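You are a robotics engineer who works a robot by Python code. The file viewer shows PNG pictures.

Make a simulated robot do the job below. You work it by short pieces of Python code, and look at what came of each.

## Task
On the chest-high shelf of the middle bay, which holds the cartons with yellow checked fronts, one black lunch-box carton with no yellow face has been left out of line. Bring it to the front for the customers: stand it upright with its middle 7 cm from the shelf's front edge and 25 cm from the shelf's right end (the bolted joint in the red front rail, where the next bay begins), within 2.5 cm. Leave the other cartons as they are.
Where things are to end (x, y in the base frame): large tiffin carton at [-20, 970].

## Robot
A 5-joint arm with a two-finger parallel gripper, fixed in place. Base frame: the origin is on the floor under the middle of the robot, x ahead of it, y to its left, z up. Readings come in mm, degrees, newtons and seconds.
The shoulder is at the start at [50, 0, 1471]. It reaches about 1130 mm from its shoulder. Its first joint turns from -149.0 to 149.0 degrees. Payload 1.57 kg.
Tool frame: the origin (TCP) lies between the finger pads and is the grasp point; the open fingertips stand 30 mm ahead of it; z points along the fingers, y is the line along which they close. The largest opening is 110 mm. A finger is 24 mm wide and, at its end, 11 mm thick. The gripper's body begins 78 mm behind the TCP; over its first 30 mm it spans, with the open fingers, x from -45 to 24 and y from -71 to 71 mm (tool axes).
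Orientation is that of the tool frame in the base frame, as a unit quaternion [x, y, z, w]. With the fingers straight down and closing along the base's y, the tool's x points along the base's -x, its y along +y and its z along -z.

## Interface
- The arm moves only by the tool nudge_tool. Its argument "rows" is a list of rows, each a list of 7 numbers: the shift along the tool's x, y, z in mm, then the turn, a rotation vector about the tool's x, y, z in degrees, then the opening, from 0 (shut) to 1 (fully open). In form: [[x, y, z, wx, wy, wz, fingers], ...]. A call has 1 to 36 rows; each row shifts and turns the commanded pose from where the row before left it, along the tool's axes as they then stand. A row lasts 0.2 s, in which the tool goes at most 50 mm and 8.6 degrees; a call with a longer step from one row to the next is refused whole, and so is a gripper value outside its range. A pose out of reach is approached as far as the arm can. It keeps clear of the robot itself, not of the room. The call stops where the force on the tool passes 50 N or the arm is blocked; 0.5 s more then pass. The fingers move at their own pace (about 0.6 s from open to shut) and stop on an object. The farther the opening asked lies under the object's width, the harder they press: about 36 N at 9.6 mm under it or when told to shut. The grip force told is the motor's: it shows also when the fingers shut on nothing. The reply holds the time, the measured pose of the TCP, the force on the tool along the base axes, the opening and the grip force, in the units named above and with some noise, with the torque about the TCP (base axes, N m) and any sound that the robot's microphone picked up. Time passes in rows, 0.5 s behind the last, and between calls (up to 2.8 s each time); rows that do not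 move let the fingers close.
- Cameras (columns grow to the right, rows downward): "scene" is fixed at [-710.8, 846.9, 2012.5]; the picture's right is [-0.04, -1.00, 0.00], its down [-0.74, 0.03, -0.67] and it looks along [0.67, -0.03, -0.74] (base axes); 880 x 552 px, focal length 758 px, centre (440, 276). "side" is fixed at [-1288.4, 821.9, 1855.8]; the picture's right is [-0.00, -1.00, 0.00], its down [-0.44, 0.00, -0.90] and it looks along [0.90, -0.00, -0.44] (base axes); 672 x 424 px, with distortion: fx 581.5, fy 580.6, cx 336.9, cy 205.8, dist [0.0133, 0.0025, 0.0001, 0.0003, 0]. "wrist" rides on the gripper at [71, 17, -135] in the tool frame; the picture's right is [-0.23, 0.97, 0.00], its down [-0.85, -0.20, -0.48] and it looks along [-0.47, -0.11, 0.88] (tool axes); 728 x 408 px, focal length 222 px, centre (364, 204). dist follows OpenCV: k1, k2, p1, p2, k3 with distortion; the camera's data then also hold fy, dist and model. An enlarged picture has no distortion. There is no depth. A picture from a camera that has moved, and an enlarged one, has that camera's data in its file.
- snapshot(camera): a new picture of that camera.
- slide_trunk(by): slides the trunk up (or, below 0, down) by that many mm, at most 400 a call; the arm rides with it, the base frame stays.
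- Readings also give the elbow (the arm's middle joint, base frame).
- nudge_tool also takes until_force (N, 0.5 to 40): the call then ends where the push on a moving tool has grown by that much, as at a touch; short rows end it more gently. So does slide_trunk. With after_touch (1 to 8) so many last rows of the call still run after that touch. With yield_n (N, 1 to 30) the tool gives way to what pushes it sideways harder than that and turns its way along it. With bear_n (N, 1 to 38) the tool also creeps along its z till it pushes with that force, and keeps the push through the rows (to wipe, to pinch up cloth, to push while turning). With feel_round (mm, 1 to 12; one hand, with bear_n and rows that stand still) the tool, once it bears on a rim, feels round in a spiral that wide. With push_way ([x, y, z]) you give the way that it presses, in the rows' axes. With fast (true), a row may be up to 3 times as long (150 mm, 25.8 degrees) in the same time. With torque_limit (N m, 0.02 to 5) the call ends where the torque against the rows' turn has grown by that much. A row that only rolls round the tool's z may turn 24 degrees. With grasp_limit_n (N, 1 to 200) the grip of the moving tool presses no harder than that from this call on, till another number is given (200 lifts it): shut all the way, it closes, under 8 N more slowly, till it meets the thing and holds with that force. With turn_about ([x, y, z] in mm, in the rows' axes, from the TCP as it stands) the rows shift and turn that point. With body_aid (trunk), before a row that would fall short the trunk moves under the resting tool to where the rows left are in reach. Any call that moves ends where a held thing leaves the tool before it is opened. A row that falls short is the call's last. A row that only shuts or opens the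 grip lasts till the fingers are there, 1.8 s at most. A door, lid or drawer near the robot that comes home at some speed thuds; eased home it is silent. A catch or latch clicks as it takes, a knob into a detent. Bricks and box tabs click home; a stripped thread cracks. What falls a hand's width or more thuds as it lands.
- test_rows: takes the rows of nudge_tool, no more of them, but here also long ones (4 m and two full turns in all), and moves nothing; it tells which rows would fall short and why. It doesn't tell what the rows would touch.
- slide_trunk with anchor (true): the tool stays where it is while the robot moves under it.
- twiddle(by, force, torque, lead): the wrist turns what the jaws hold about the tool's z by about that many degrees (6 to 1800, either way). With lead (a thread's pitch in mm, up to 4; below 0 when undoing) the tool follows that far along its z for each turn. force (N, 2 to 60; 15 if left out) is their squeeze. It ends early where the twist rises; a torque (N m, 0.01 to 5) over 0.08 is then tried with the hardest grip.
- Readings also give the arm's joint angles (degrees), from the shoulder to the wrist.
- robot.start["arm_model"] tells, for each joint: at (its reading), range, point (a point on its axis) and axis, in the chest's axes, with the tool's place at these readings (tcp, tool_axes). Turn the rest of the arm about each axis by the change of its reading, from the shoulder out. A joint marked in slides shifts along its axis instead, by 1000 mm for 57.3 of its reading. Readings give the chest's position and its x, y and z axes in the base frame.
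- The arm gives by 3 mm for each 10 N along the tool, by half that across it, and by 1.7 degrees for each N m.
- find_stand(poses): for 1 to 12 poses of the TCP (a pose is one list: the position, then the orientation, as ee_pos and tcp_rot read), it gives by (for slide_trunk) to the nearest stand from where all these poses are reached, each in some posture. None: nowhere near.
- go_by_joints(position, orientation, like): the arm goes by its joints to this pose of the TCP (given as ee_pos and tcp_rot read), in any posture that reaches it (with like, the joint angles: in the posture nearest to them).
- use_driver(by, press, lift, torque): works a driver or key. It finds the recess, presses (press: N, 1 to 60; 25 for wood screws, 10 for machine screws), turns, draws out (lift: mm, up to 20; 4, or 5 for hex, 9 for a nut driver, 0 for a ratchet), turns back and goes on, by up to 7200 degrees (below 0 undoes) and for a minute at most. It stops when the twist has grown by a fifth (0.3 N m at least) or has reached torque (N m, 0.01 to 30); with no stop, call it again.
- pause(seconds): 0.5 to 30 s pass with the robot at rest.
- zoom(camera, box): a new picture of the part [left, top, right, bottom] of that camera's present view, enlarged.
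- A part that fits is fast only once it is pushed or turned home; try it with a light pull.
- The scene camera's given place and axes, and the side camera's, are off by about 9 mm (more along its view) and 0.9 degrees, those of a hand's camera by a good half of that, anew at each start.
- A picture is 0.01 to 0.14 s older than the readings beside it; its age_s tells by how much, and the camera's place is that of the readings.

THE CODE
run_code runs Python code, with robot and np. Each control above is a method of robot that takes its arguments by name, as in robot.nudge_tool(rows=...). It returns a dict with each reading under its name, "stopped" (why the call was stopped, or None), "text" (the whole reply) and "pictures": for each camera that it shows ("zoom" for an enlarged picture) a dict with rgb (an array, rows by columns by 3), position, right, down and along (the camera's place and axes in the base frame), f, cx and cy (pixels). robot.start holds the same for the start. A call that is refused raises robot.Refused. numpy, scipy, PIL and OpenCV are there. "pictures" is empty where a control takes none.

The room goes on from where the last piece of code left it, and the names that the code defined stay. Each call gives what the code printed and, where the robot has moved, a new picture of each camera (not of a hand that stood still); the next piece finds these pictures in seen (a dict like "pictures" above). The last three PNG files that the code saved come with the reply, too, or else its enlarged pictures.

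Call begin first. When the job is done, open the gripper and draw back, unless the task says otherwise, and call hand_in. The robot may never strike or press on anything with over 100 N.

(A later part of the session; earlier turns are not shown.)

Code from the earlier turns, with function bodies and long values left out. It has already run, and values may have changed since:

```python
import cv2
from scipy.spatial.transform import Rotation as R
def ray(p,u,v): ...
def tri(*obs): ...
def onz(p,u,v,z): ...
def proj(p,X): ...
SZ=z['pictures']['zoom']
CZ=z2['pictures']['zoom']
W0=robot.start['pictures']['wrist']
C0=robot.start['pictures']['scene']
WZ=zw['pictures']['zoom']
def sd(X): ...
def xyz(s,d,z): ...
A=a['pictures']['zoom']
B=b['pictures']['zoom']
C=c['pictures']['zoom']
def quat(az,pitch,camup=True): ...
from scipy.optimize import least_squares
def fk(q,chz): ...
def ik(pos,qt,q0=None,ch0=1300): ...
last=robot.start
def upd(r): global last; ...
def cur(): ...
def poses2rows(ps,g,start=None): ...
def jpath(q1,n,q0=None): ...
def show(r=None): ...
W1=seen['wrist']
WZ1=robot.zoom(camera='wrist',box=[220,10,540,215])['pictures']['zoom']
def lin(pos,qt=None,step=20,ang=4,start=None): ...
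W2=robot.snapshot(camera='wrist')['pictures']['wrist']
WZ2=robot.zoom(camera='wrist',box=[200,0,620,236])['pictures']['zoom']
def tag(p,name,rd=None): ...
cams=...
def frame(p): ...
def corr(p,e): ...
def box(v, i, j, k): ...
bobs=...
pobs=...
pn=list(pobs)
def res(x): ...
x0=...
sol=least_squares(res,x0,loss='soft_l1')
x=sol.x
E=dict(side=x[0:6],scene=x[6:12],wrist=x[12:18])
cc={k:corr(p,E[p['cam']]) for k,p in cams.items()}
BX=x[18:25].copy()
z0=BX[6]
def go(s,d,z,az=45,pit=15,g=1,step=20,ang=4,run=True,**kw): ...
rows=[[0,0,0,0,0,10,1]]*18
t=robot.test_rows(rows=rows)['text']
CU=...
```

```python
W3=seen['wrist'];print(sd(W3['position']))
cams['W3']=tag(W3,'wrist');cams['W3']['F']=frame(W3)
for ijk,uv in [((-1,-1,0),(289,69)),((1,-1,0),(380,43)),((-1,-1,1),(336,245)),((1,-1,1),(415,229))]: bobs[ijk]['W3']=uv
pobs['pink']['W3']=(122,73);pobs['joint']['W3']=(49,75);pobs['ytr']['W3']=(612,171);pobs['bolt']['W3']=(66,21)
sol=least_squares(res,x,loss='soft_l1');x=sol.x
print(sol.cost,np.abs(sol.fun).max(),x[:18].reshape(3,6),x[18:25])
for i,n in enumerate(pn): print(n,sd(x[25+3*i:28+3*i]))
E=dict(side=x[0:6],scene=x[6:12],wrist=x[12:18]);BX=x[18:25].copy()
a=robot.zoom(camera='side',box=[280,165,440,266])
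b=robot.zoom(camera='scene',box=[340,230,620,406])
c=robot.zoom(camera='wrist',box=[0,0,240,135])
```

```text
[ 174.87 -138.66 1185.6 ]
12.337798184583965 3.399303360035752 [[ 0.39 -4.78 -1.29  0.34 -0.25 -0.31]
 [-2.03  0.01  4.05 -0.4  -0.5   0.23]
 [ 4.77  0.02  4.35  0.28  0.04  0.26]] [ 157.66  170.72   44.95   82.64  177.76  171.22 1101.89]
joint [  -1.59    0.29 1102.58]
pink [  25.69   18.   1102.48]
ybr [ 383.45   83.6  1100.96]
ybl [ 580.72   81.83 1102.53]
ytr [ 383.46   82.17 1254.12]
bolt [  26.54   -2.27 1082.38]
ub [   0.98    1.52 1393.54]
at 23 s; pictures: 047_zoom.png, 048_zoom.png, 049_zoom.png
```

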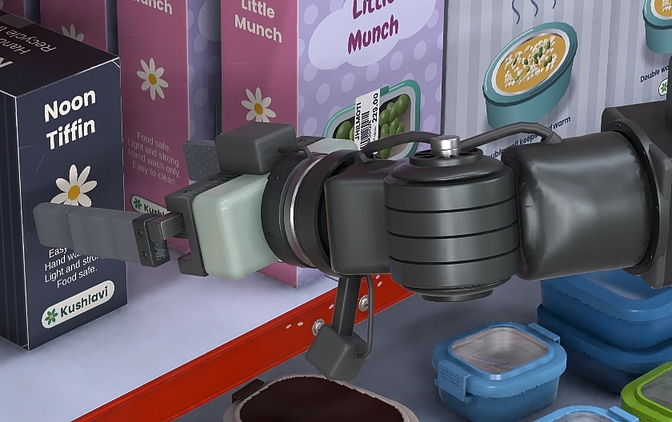

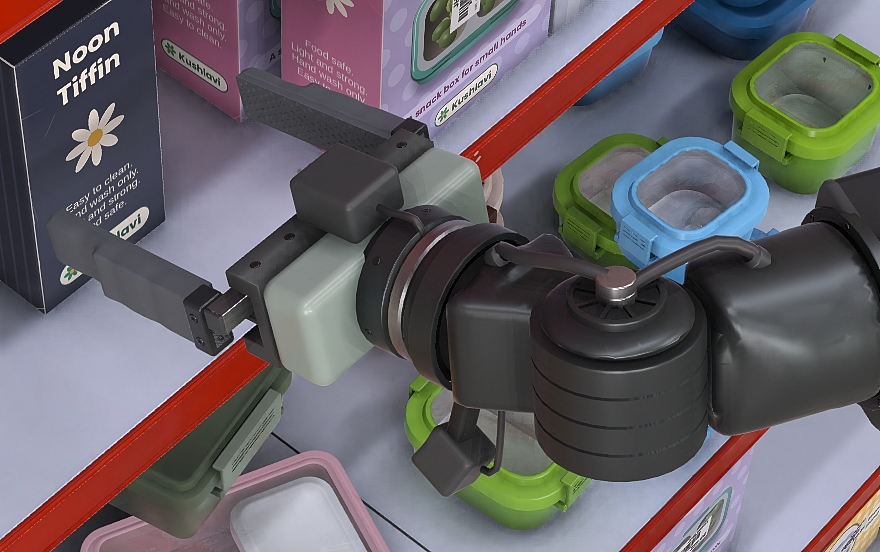

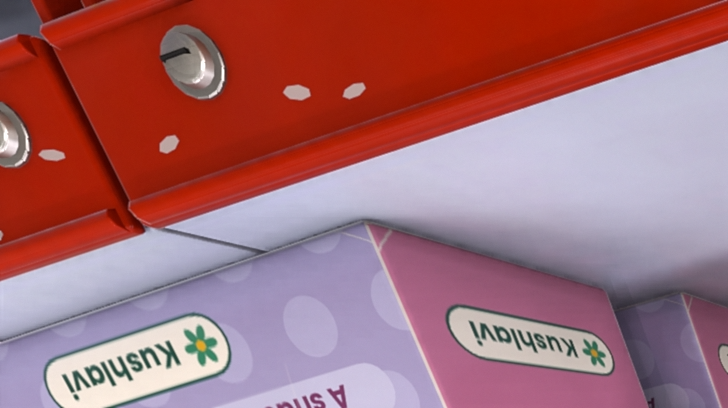

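```python
go(157.7,45,1220)
go(157.7,130,1220,step=5,until_force=5)
```

```text
stop None | sd [ 157.97   45.11 1218.4 ] az 45.3 pitch 15.0 roll -0.1 | F [-0.7, 0.5, -0.5] T [0.0, 0.04, -0.03] w 109.9 gf 0.1 q [-104.4, 0.0, 0.0, 13.1, -72.6, -60.3, 81.2] ch 1279.9 []
NOT RUN would fall short: row 16 (row 16: the arm can't take that pose from this posture; short by 6.0 mm and 0.0 degrees; no clear posture reaches the last pose from here; it does with the tool turned by [3.0, 3.0, 14.0] degrees about the base axes; with body_aid the robot looks for a place from which the rows are in reach)
at 24 s; pictures: scene, wrist, side
```

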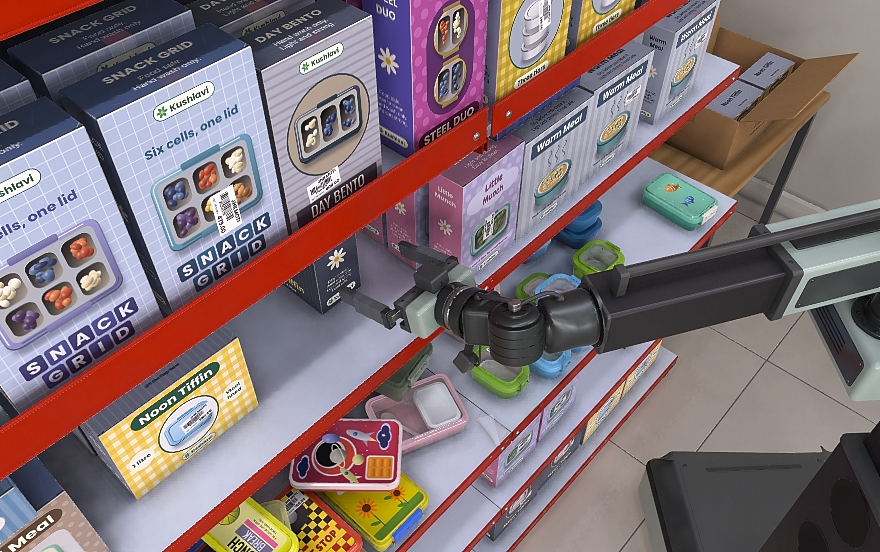

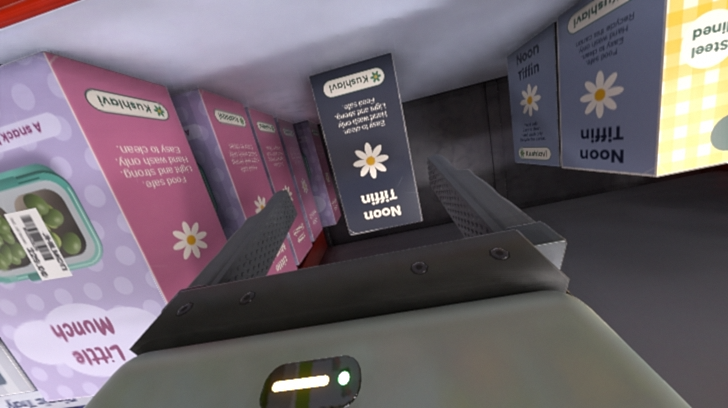

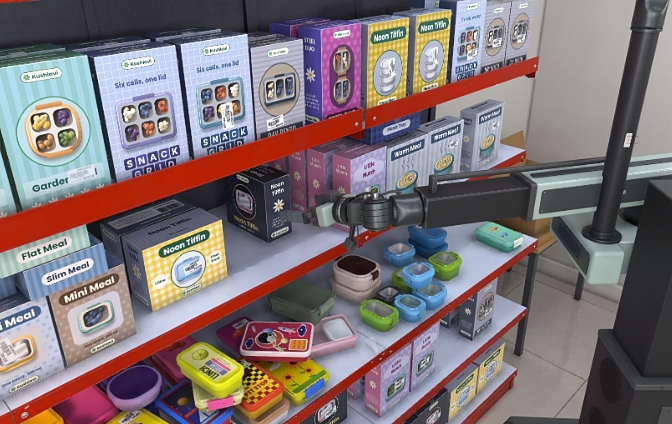

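```python
print(last['text'])
W4=robot.snapshot(camera='wrist')['pictures']['wrist']
a=robot.zoom(camera='side',box=[200,145,380,258])['pictures']['zoom']
b=robot.zoom(camera='scene',box=[260,200,460,326])['pictures']['zoom']
c=robot.zoom(camera='wrist',box=[180,35,560,248])['pictures']['zoom']
for d in (100,120,130,150,180):
  for zz in (1215,1218.4,1222):
    print(d,zz,robot.test_rows(rows=poses2rows(lin(xyz(158,d,zz),quat(45,15,CU),10),1))['text'][:130])
```

```text
time: 23.6
ee_pos: [25.2, 888.6, 1218.4]
tcp_rot: [-0.306, 0.732, 0.234, 0.562]
contact_force: [-0.7, 0.5, -0.5]
ft_torque: [0.0, 0.04, -0.03]
gripper_width: 109.9
grip_force: 0.1
joint angles: [-104.4, 0.0, 0.0, 13.1, -72.6, -60.3, 81.2]
elbow: [-111.1, 629.0, 1280.4]
joints allow a turn about the tool's z of: [90.0, -250.0]
trunk travel left (down, up): [-776.0, 194.0]
chest position: [-0.4, 1.4, 1279.9]
chest axes: [[1.0, 0.0, 0.0002], [0.0, 1.0, -0.0001], [-0.0002, 0.0001, 1.0]]
100 1215 every row is in reach
100 1218.4 every row is in reach
100 1222 would fall short: row 6 (row 6: the arm can't take that pose from this posture; short by 10.0 mm and 0.0 degrees; no clear posture
120 1215 every row is in reach
120 1218.4 every row is in reach
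120 1222 would fall short: row 6 (row 6: the arm can't take that pose from this posture; short by 10.0 mm and 0.0 degrees; no clear posture
130 1215 every row is in reach
130 1218.4 every row is in reach
130 1222 would fall short: row 8 (row 8: the arm can't take that pose from this posture; short by 10.0 mm and 0.0 degrees; no clear posture
150 1215 every row is in reach
150 1218.4 every row is in reach
150 1222 would fall short: row 8 (row 8: the arm can't take that pose from this posture; short by 10.0 mm and 0.0 degrees; no clear posture
180 1215 every row is in reach
180 1218.4 every row is in reach
180 1222 would fall short: row 12 (row 12: the arm can't take that pose from this posture; short by 10.0 mm and 0.0 degrees; no clear postu
at 24 s; pictures: scene, wrist, side, 055_zoom.png, 056_zoom.png, 057_zoom.png
```

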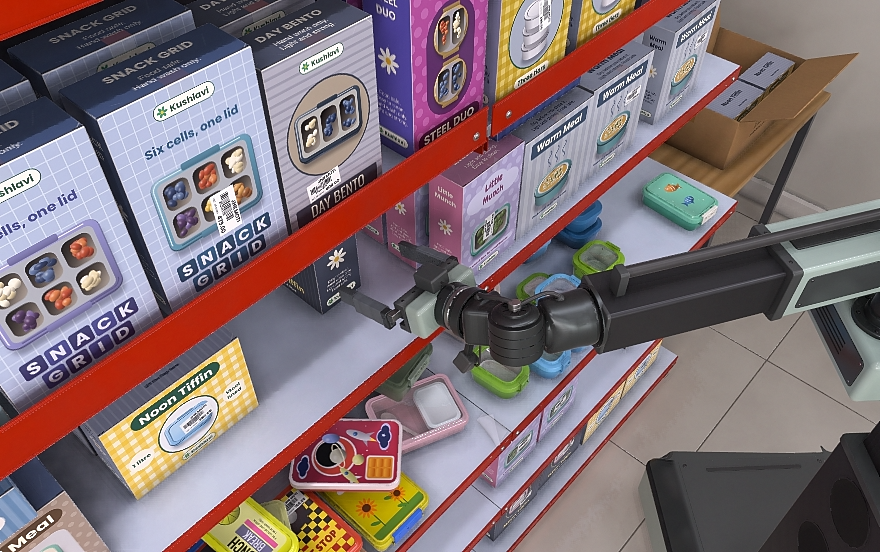

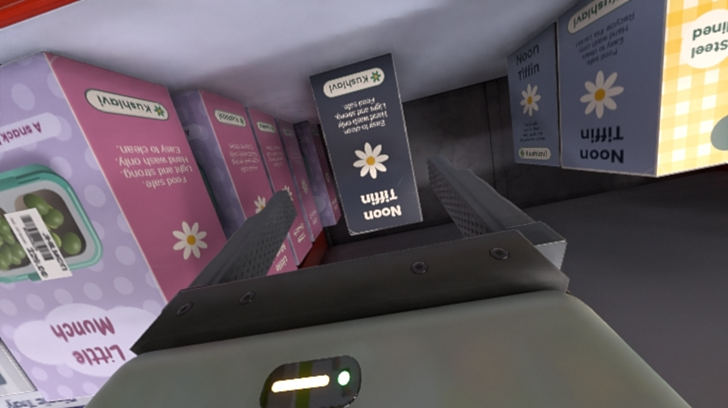

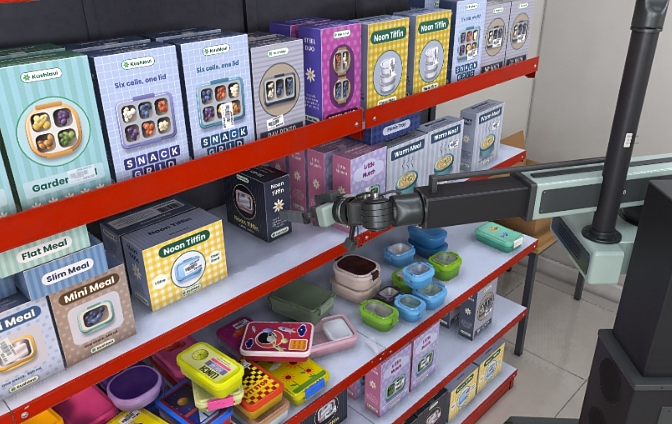

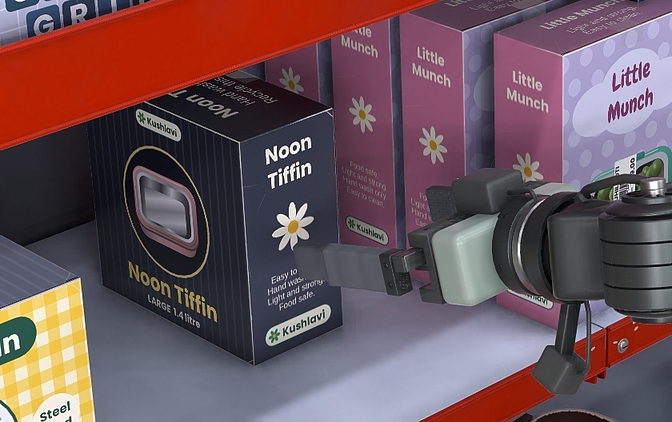

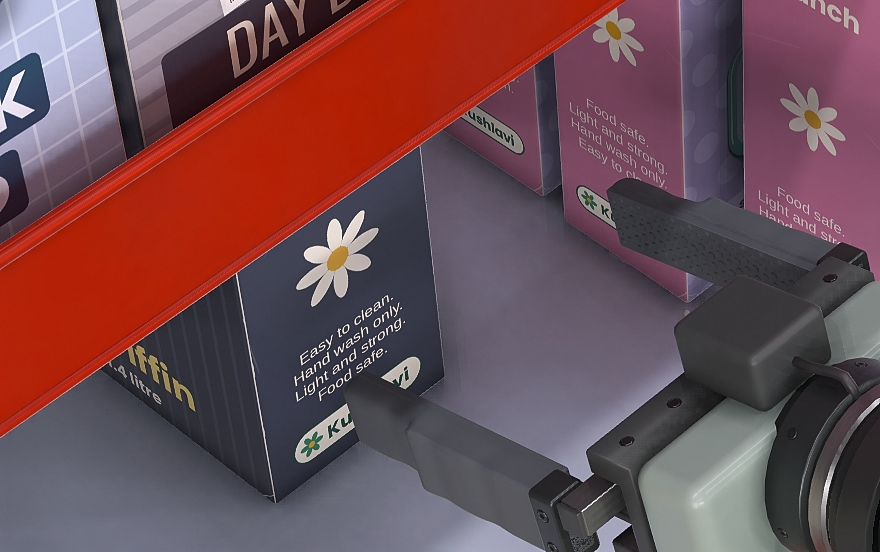

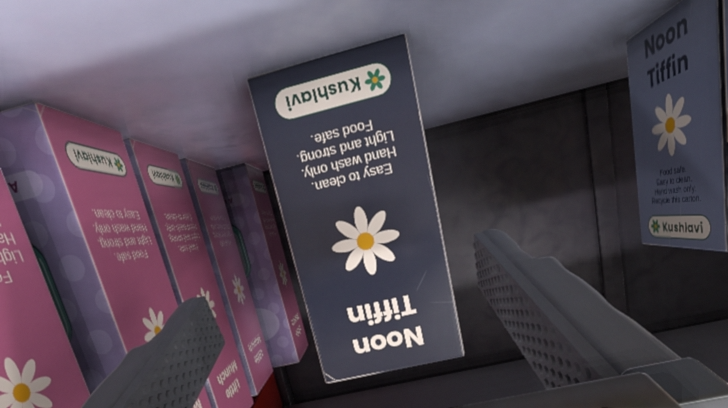

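```python
def cc_(p,name,base=None):
    q=tag(p,name);q['F']=frame(base if base is not None else p) if name=='wrist' else np.eye(3)
    return corr(q,E[name])
def fitbox(obs,v0):
    def f(y):
        v=np.r_[y,BX[3:]];return np.concatenate([proj(p,box(v,*ijk))-uv for p,ijk,uv in obs])
    r=least_squares(f,v0,loss='soft_l1');print('pose s,d,az',r.x,'res',np.round(r.fun,1));return np.r_[r.x,BX[3:]]
a_=cc_(a,'side');b_=cc_(b,'scene');c_=cc_(c,'wrist',W4)
V=fitbox([(a_,(1,-1,0),(254,366)),(a_,(-1,-1,0),(342,325)),(a_,(1,1,0),(103,284)),(a_,(1,-1,1),(242,141)),(a_,(-1,-1,1),(333,109)),(b_,(1,-1,0),(275,502)),(b_,(-1,-1,0),(443,378)),
 (c_,(-1,-1,0),(248,80)),(c_,(1,-1,0),(405,34)),(c_,(-1,-1,1),(326,383)),(c_,(1,-1,1),(464,356))],[170,220,45])
print([sd(box(V,i,j,0)) for i in(1,-1) for j in(-1,1)])
```

```text
pose s,d,az [171.45 229.33  45.46] res [ 1.  -0.6  0.3  0.2  1.3  2.2 -1.6  2.2 -0.5 -0.2  0.3 -0.7 -0.1 -3.4
  0.2 -1.4  1.2  0.   0.7  0.7 -0.2  0.9]
[array([ 212.05,  140.12, 1101.89]), array([ 213.49,  317.87, 1101.89]), array([ 129.42,  140.79, 1101.89]), array([ 130.86,  318.54, 1101.89])]
at 24 s; pictures: none, as the robot has not moved
```

```python
def zz(pit=15): return last['chest position'][2]-238*np.sin(np.radians(pit))
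go(171,60,zz(),az=45.3)
go(171,100,zz(),az=45.3,step=10)
def overlay(V,names=('wrist','side','scene'),fn='ov.png'):
    from PIL import Image
    ims=[]
    for n in names:
        p=robot.snapshot(camera=n)['pictures'][n];q=cc_(p,n);im=cv2.resize(np.ascontiguousarray(p['rgb']),None,fx=2,fy=2,interpolation=cv2.INTER_CUBIC)
        uv=np.array([proj(q,box(V,i,j,k)) for i in(1,-1) for j in(1,-1) for k in(0,1)])
        for u in uv: cv2.circle(im,(int(u[0]*2),int(u[1]*2)),3,(0,255,0),-1)
        m=uv.mean(0)*2;x0=int(np.clip(m[0]-250,0,im.shape[1]-500));y0=int(np.clip(m[1]-280,0,im.shape[0]-560))
        ims.append(im[y0:y0+560,x0:x0+500])
    Image.fromarray(np.hstack(ims)).save(fn)
overlay(V)
```

```text
stop None | sd [ 170.84   59.54 1218.4 ] az 45.3 pitch 15.0 roll -0.1 | F [0.2, 0.2, -0.2] T [0.0, 0.0, -0.01] w 109.9 gf 0.0 q [-104.0, 0.0, 0.0, 14.2, -72.6, -59.9, 81.0] ch 1279.9 []
stop None | sd [ 172.11  100.27 1218.7 ] az 45.3 pitch 15.0 roll -0.1 | F [-1.0, -0.3, -0.3] T [0.03, -0.01, -0.02] w 109.9 gf 0.1 q [-101.5, 0.0, 0.0, 15.5, -72.1, -57.5, 80.1] ch 1279.9 []
at 26 s; pictures: scene, wrist, side, ov.png
```

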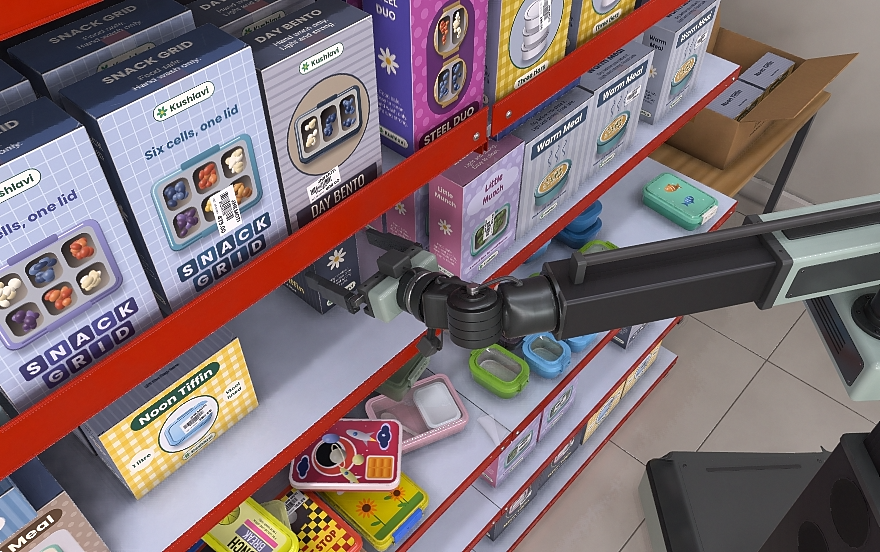

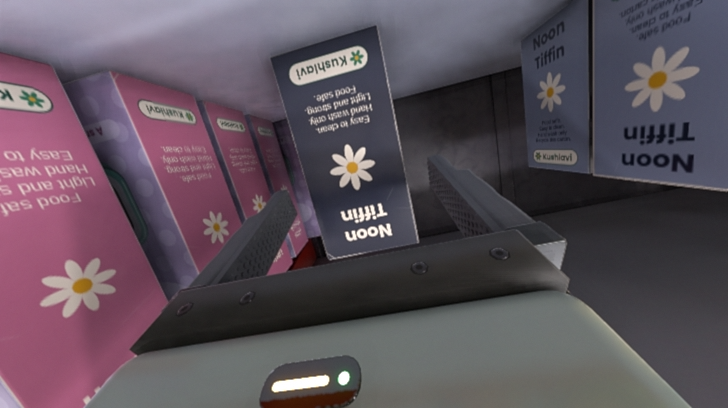

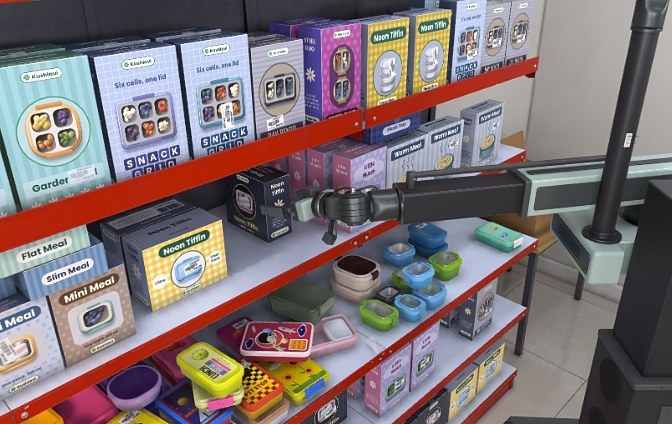

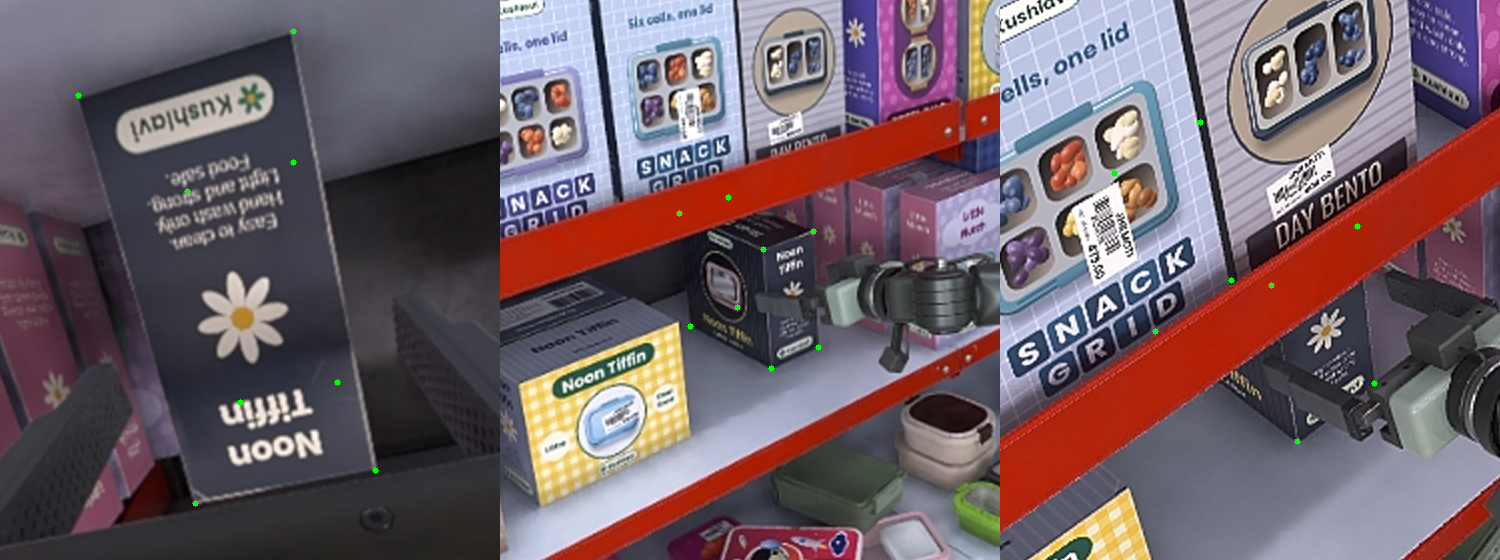

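```python
go(171.2,187,zz(),az=45.3,step=5,until_force=4)
overlay(V)
```

```text
stop None | sd [ 169.14  187.38 1217.8 ] az 45.3 pitch 15.1 roll -0.0 | F [0.5, -0.1, 0.0] T [-0.02, 0.02, -0.01] w 109.9 gf 0.1 q [-96.4, 0.0, 0.0, 18.3, -70.8, -52.7, 78.1] ch 1279.9 []
at 30 s; pictures: scene, wrist, side, ov.png
```

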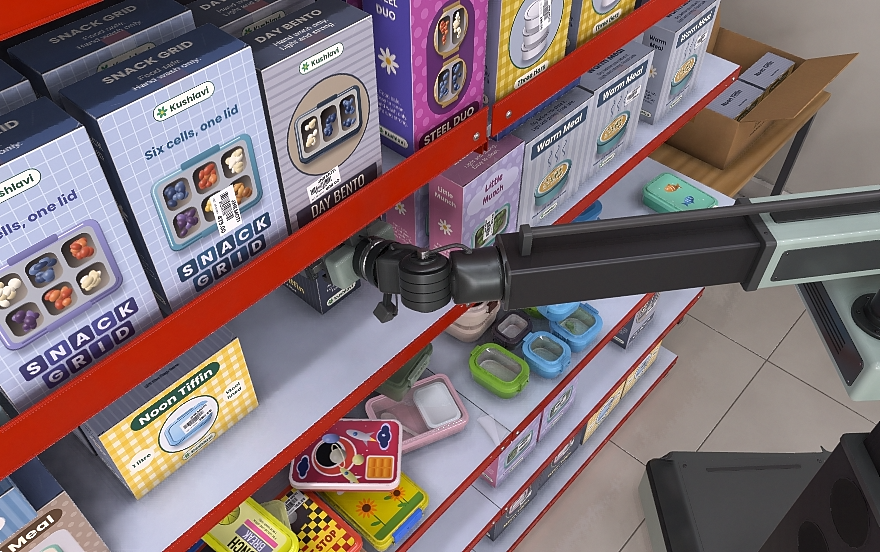

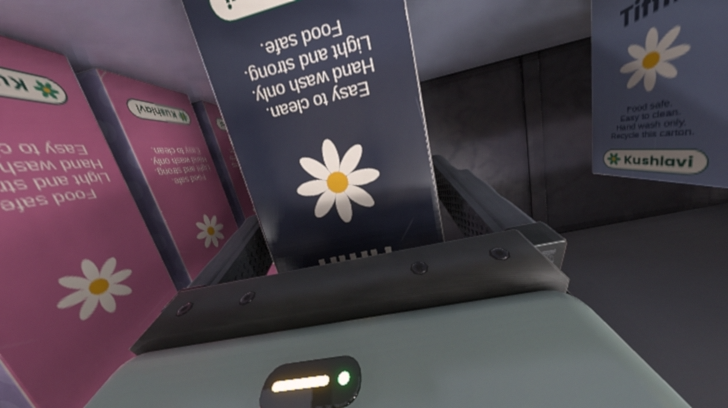

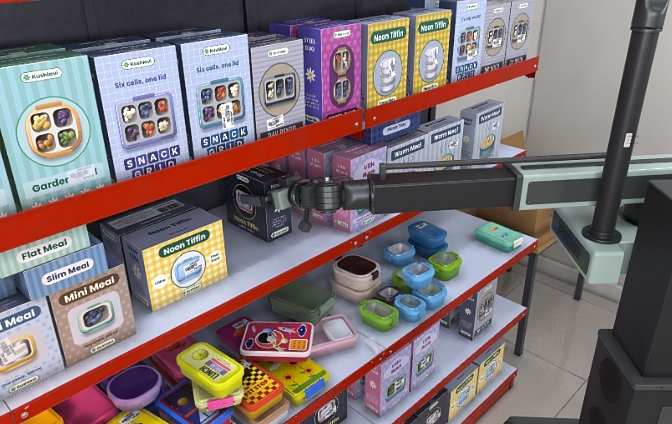

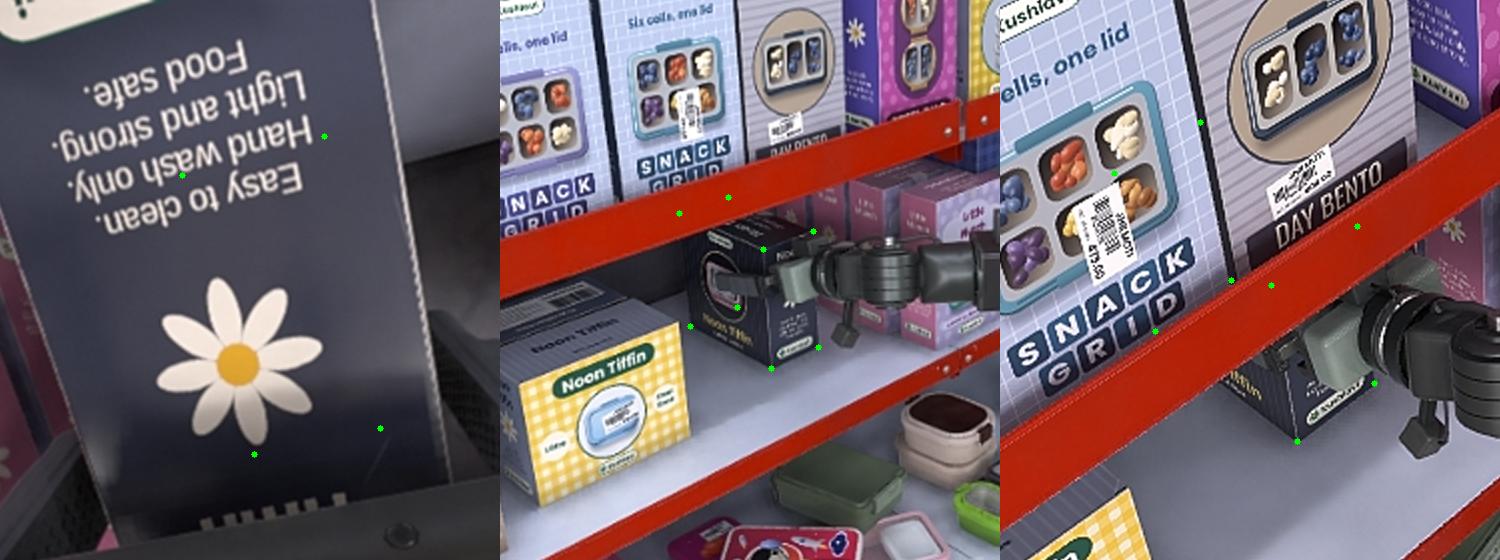

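```python
r=upd(robot.nudge_tool(rows=[[0,0,0,0,0,0,0]]*5,grasp_limit_n=28));show(r)
G=dict(last);WG=robot.snapshot(camera='wrist')['pictures']['wrist']
if 75<r['gripper_width']<88:
    show(upd(robot.slide_trunk(by=15)))
    show(upd(robot.pause(seconds=1)))
a=robot.zoom(camera='side',box=[200,145,380,258])['pictures']['zoom']
```

```text
stop None | sd [ 169.28  187.24 1218.1 ] az 45.3 pitch 15.1 roll -0.0 | F [0.7, 2.1, 6.3] T [0.03, 0.26, -0.29] w 83.6 gf 24.8 q [-96.4, 0.0, 0.0, 18.4, -70.8, -52.7, 78.0] ch 1280.0 []
stop None | sd [ 170.7   189.22 1232.2 ] az 45.3 pitch 15.4 roll -0.1 | F [-0.4, 0.6, -5.4] T [-0.15, 0.13, -0.01] w 83.6 gf 25.0 q [-96.4, 0.0, 0.0, 18.4, -70.5, -52.8, 77.8] ch 1296.1 []
stop None | sd [ 170.77  189.01 1232.3 ] az 45.2 pitch 15.3 roll -0.0 | F [-0.7, -0.7, -6.1] T [-0.1, 0.13, -0.02] w 83.6 gf 25.0 q [-96.4, 0.0, 0.0, 18.4, -70.5, -52.8, 77.8] ch 1296.1 []
at 34 s; pictures: scene, wrist, side, 092_zoom.png
```

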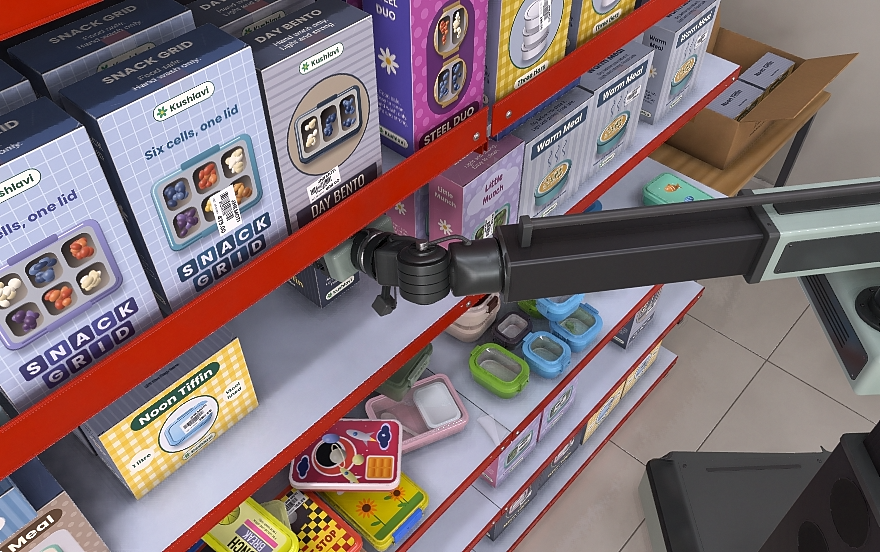

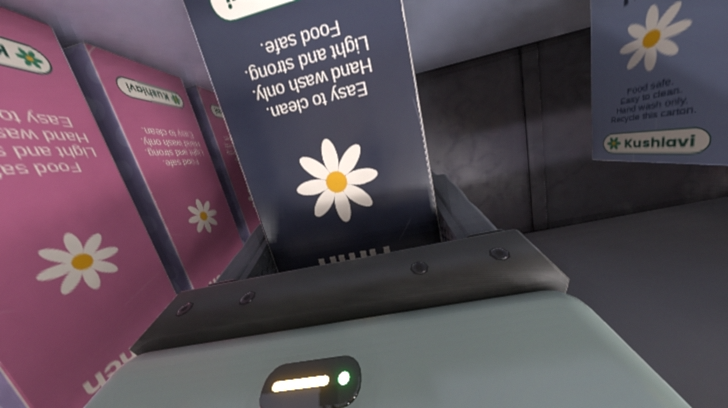

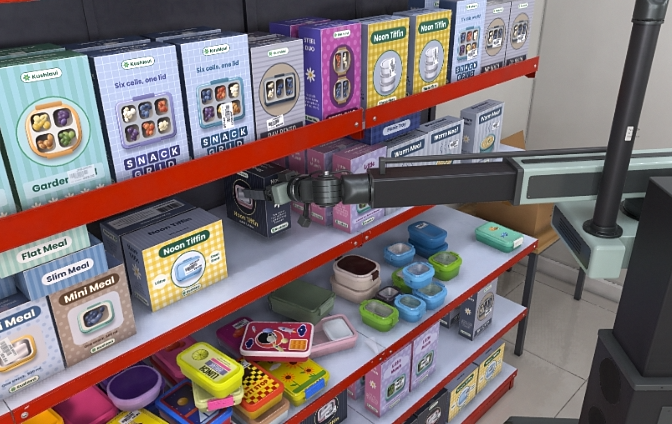

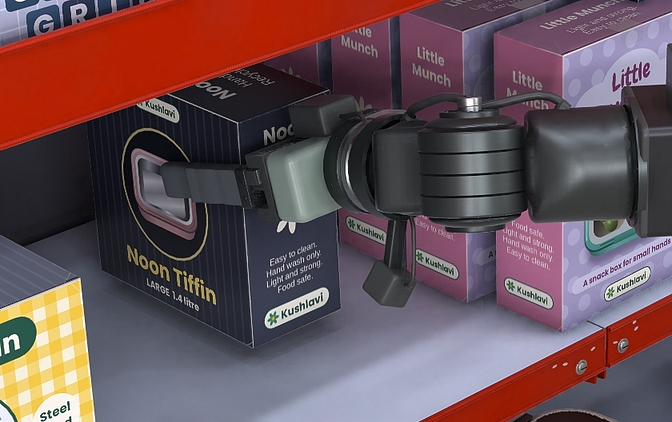

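```python
OFF=42.
def tcp_for(s,d,az):
    a_=np.radians(az);c0=xyz(s,d,zz());return c0-OFF*np.array([np.cos(a_),np.sin(a_),0])
def centre():
    p,m=cur();az=np.degrees(np.arctan2(m[1,2],m[0,2]));a_=np.radians(az);return np.r_[sd(p+OFF*np.array([np.cos(a_),np.sin(a_),0]))[:2],az]
def carry(s,d,az,step=10,ang=2,**kw):
    c0=centre();c1=np.array([s,d,az],float);n=int(min(36,max(2,np.ceil(np.linalg.norm(c1[:2]-c0[:2])/step),np.ceil(abs(c1[2]-c0[2])/ang))))
    ps=[]
    for k in range(1,n+1):
        u=k/n;u=.5*u+.5*(3*u*u-2*u**3);c=c0+(c1-c0)*u;ps.append((tcp_for(*c),R.from_quat(quat(c[2],15,CU)).as_matrix()))
    rows=poses2rows(ps,0);t=robot.test_rows(rows=rows)['text']
    if 'every row' not in t: print('NOT RUN',t);return None
    r=upd(robot.nudge_tool(rows=rows,**kw));show(r);print('centre',centre());return r
r=carry(255,40,45.3)
if r and not r['stopped']: r=carry(265,30,100)
a=robot.zoom(camera='side',box=[170,140,470,329])['pictures']['zoom']
b=robot.zoom(camera='scene',box=[220,160,620,411])['pictures']['zoom']
```

```text
stop None | sd [ 255.05   -2.9  1234.5 ] az 45.2 pitch 15.0 roll 0.2 | F [0.0, 0.7, -4.0] T [-0.16, 0.18, 0.04] w 83.6 gf 24.3 q [-110.8, 0.0, 0.0, 16.8, -73.6, -66.4, 83.5] ch 1296.1 []
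centre [255.21  39.1   45.22]
stop None | sd [ 230.8    7.5 1234.4] az 100.2 pitch 14.9 roll 0.1 | F [0.3, 0.5, -4.1] T [-0.2, -0.04, 0.0] w 83.6 gf 24.8 q [-95.2, 0.0, 0.0, 9.7, 17.8, -15.6, -18.4] ch 1296.1 []
centre [265.28  31.47 100.19]
at 45 s; pictures: scene, wrist, side, 098_zoom.png, 099_zoom.png
```

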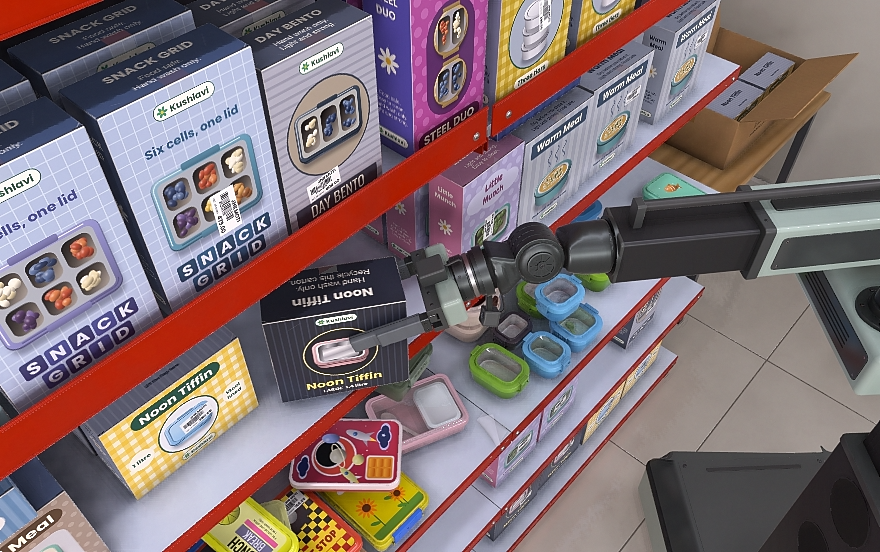

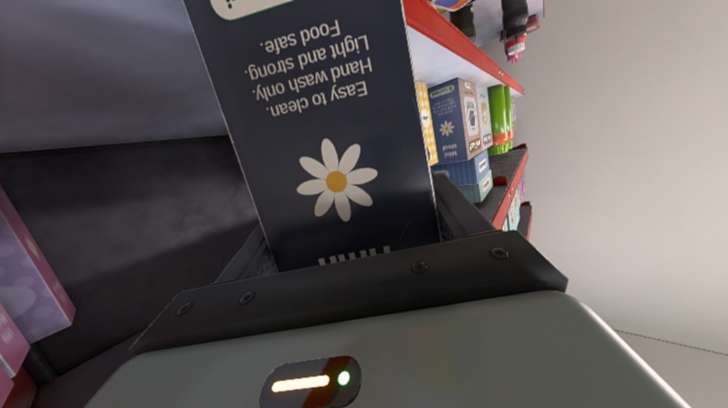

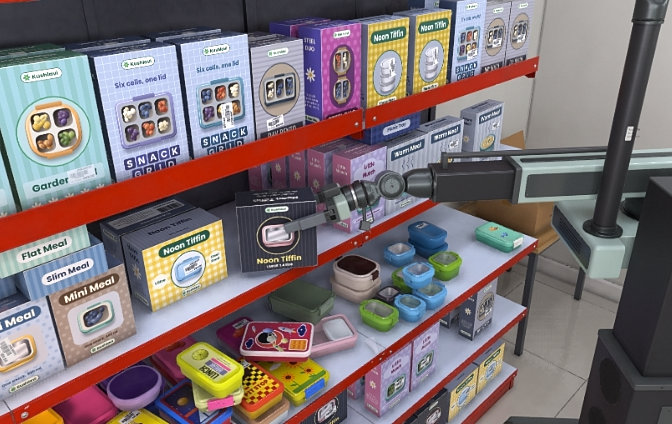

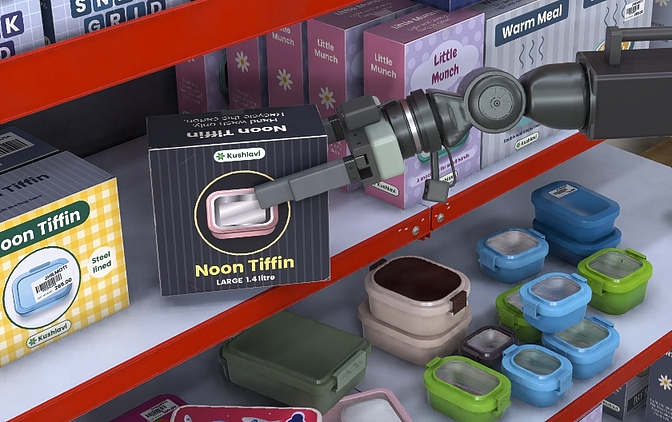

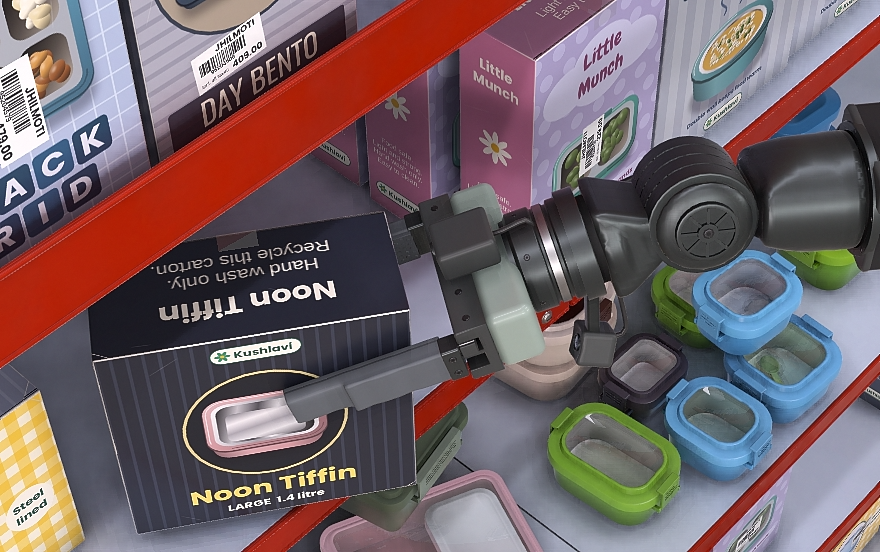

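```python
r=carry(260,31,112,ang=1,until_force=4)
print('wrist centre',sd(fk(last['joint angles'],last['chest position'][2])[2][5]))
if r and not r['stopped']:
    show(upd(robot.slide_trunk(by=-9)))
    show(upd(robot.slide_trunk(by=-9,until_force=3.5)))
    show(upd(robot.pause(seconds=1)));print(centre())
a=robot.zoom(camera='side',box=[210,150,430,289])['pictures']['zoom']
b=robot.zoom(camera='scene',box=[220,160,620,411])['pictures']['zoom']
```

```text
stop None | sd [ 220.41   13.36 1233.5 ] az 111.5 pitch 15.2 roll -0.0 | F [0.4, -0.3, -5.1] T [-0.18, -0.09, -0.01] w 83.6 gf 24.6 q [-90.5, 0.0, 0.0, 10.1, 53.0, -25.8, -56.0] ch 1296.1 []
centre [258.92  30.11 111.5 ]
wrist centre [   7.79  -77.5  1296.36]
stop None | sd [ 223.16   13.58 1223.9 ] az 111.7 pitch 15.1 roll -0.1 | F [-0.5, 0.1, -4.4] T [-0.17, -0.03, 0.03] w 83.6 gf 24.3 q [-90.6, 0.0, 0.0, 10.1, 53.3, -25.6, -56.2] ch 1285.5 []
stop the force on the tool changed by as much as was asked; the commanded pose is now the measured one | sd [ 219.77   13.01 1218.9 ] az 111.6 pitch 14.9 roll -0.1 | F [-0.5, -0.5, -4.8] T [-0.23, -0.08, -0.01] w 83.6 gf 24.7 q [-90.5, 0.0, 0.0, 10.1, 53.4, -25.6, -56.3] ch 1281.7 []
stop None | sd [ 220.19   13.29 1218.5 ] az 111.7 pitch 15.1 roll -0.1 | F [0.5, 1.1, -4.7] T [-0.16, -0.07, 0.01] w 83.6 gf 24.5 q [-90.5, 0.0, 0.0, 10.1, 53.4, -25.6, -56.3] ch 1282.0 []
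[258.76  29.92 111.68]
at 51 s; pictures: scene, wrist, side, 106_zoom.png, 107_zoom.png
```

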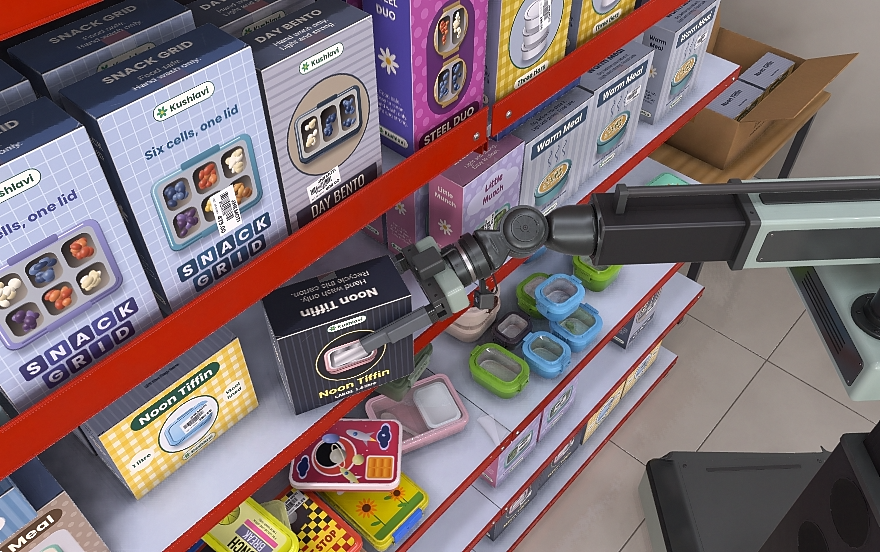

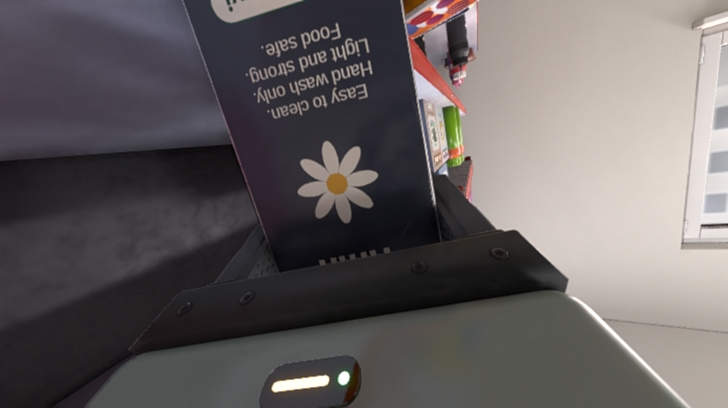

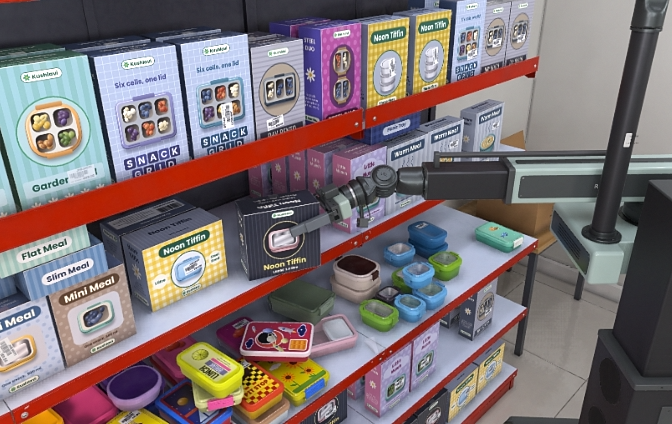

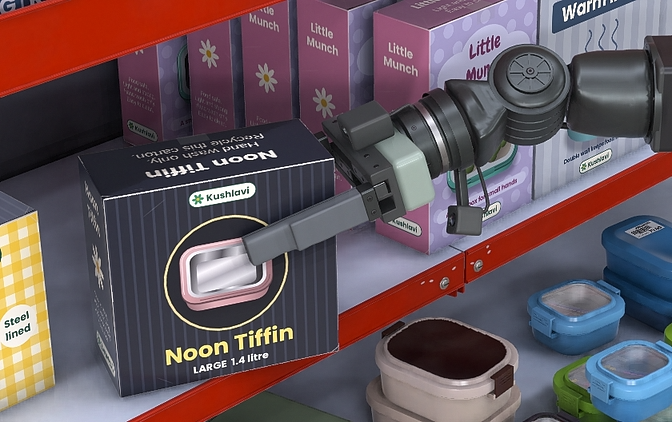

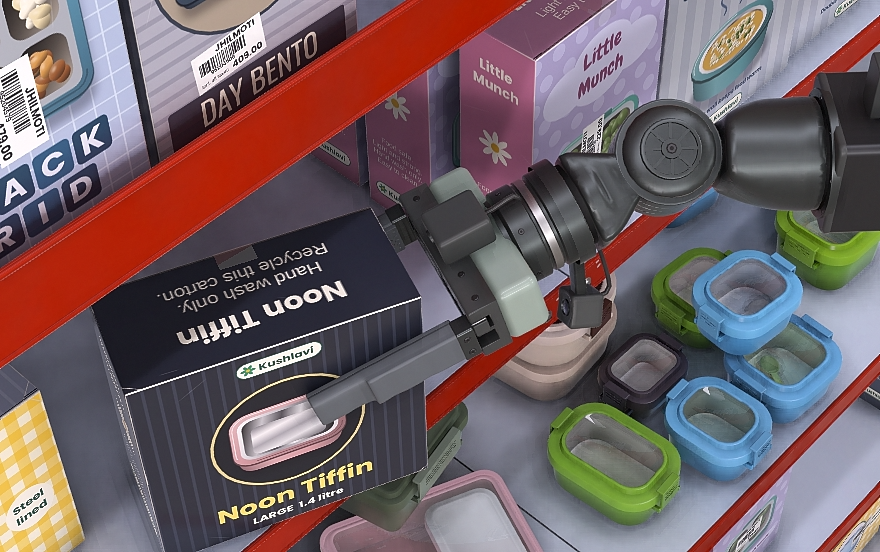

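```python
for i in range(3):
    try:
        show(upd(robot.slide_trunk(by=-1.5)))
    except robot.Refused as e:
        print(e);break
    show(upd(robot.pause(seconds=.6)))
    if last['contact_force'][2]>-1.5: break
a=robot.zoom(camera='side',box=[210,150,430,289])['pictures']['zoom']
b=robot.zoom(camera='scene',box=[220,200,560,413])['pictures']['zoom']
```

```text
stop None | sd [ 221.25   13.65 1220.2 ] az 111.7 pitch 15.1 roll -0.1 | F [0.6, 0.7, -4.5] T [-0.1, -0.03, -0.03] w 83.6 gf 24.4 q [-90.5, 0.0, 0.0, 10.1, 53.3, -25.6, -56.1] ch 1282.0 []
stop None | sd [ 221.18   13.44 1220.3 ] az 111.5 pitch 15.0 roll -0.1 | F [0.2, 0.7, -3.3] T [-0.12, -0.03, -0.05] w 83.6 gf 24.8 q [-90.6, 0.0, 0.0, 10.1, 53.2, -25.6, -56.1] ch 1282.0 []
stop None | sd [ 218.92   13.72 1218.4 ] az 111.5 pitch 15.1 roll 0.1 | F [-1.4, 6.7, 26.4] T [-0.06, 0.1, 0.44] w 83.7 gf 25.4 q [-90.6, 0.0, 0.0, 10.2, 52.9, -25.5, -55.6] ch 1278.4 []
stop None | sd [ 218.85   13.51 1218.4 ] az 111.4 pitch 15.0 roll -0.0 | F [-1.1, 5.8, 26.1] T [-0.36, -0.14, 0.07] w 83.6 gf 24.4 q [-90.6, 0.0, 0.0, 10.2, 53.0, -25.5, -55.7] ch 1278.1 []
at 54 s; pictures: scene, wrist, side, 113_zoom.png, 114_zoom.png
```

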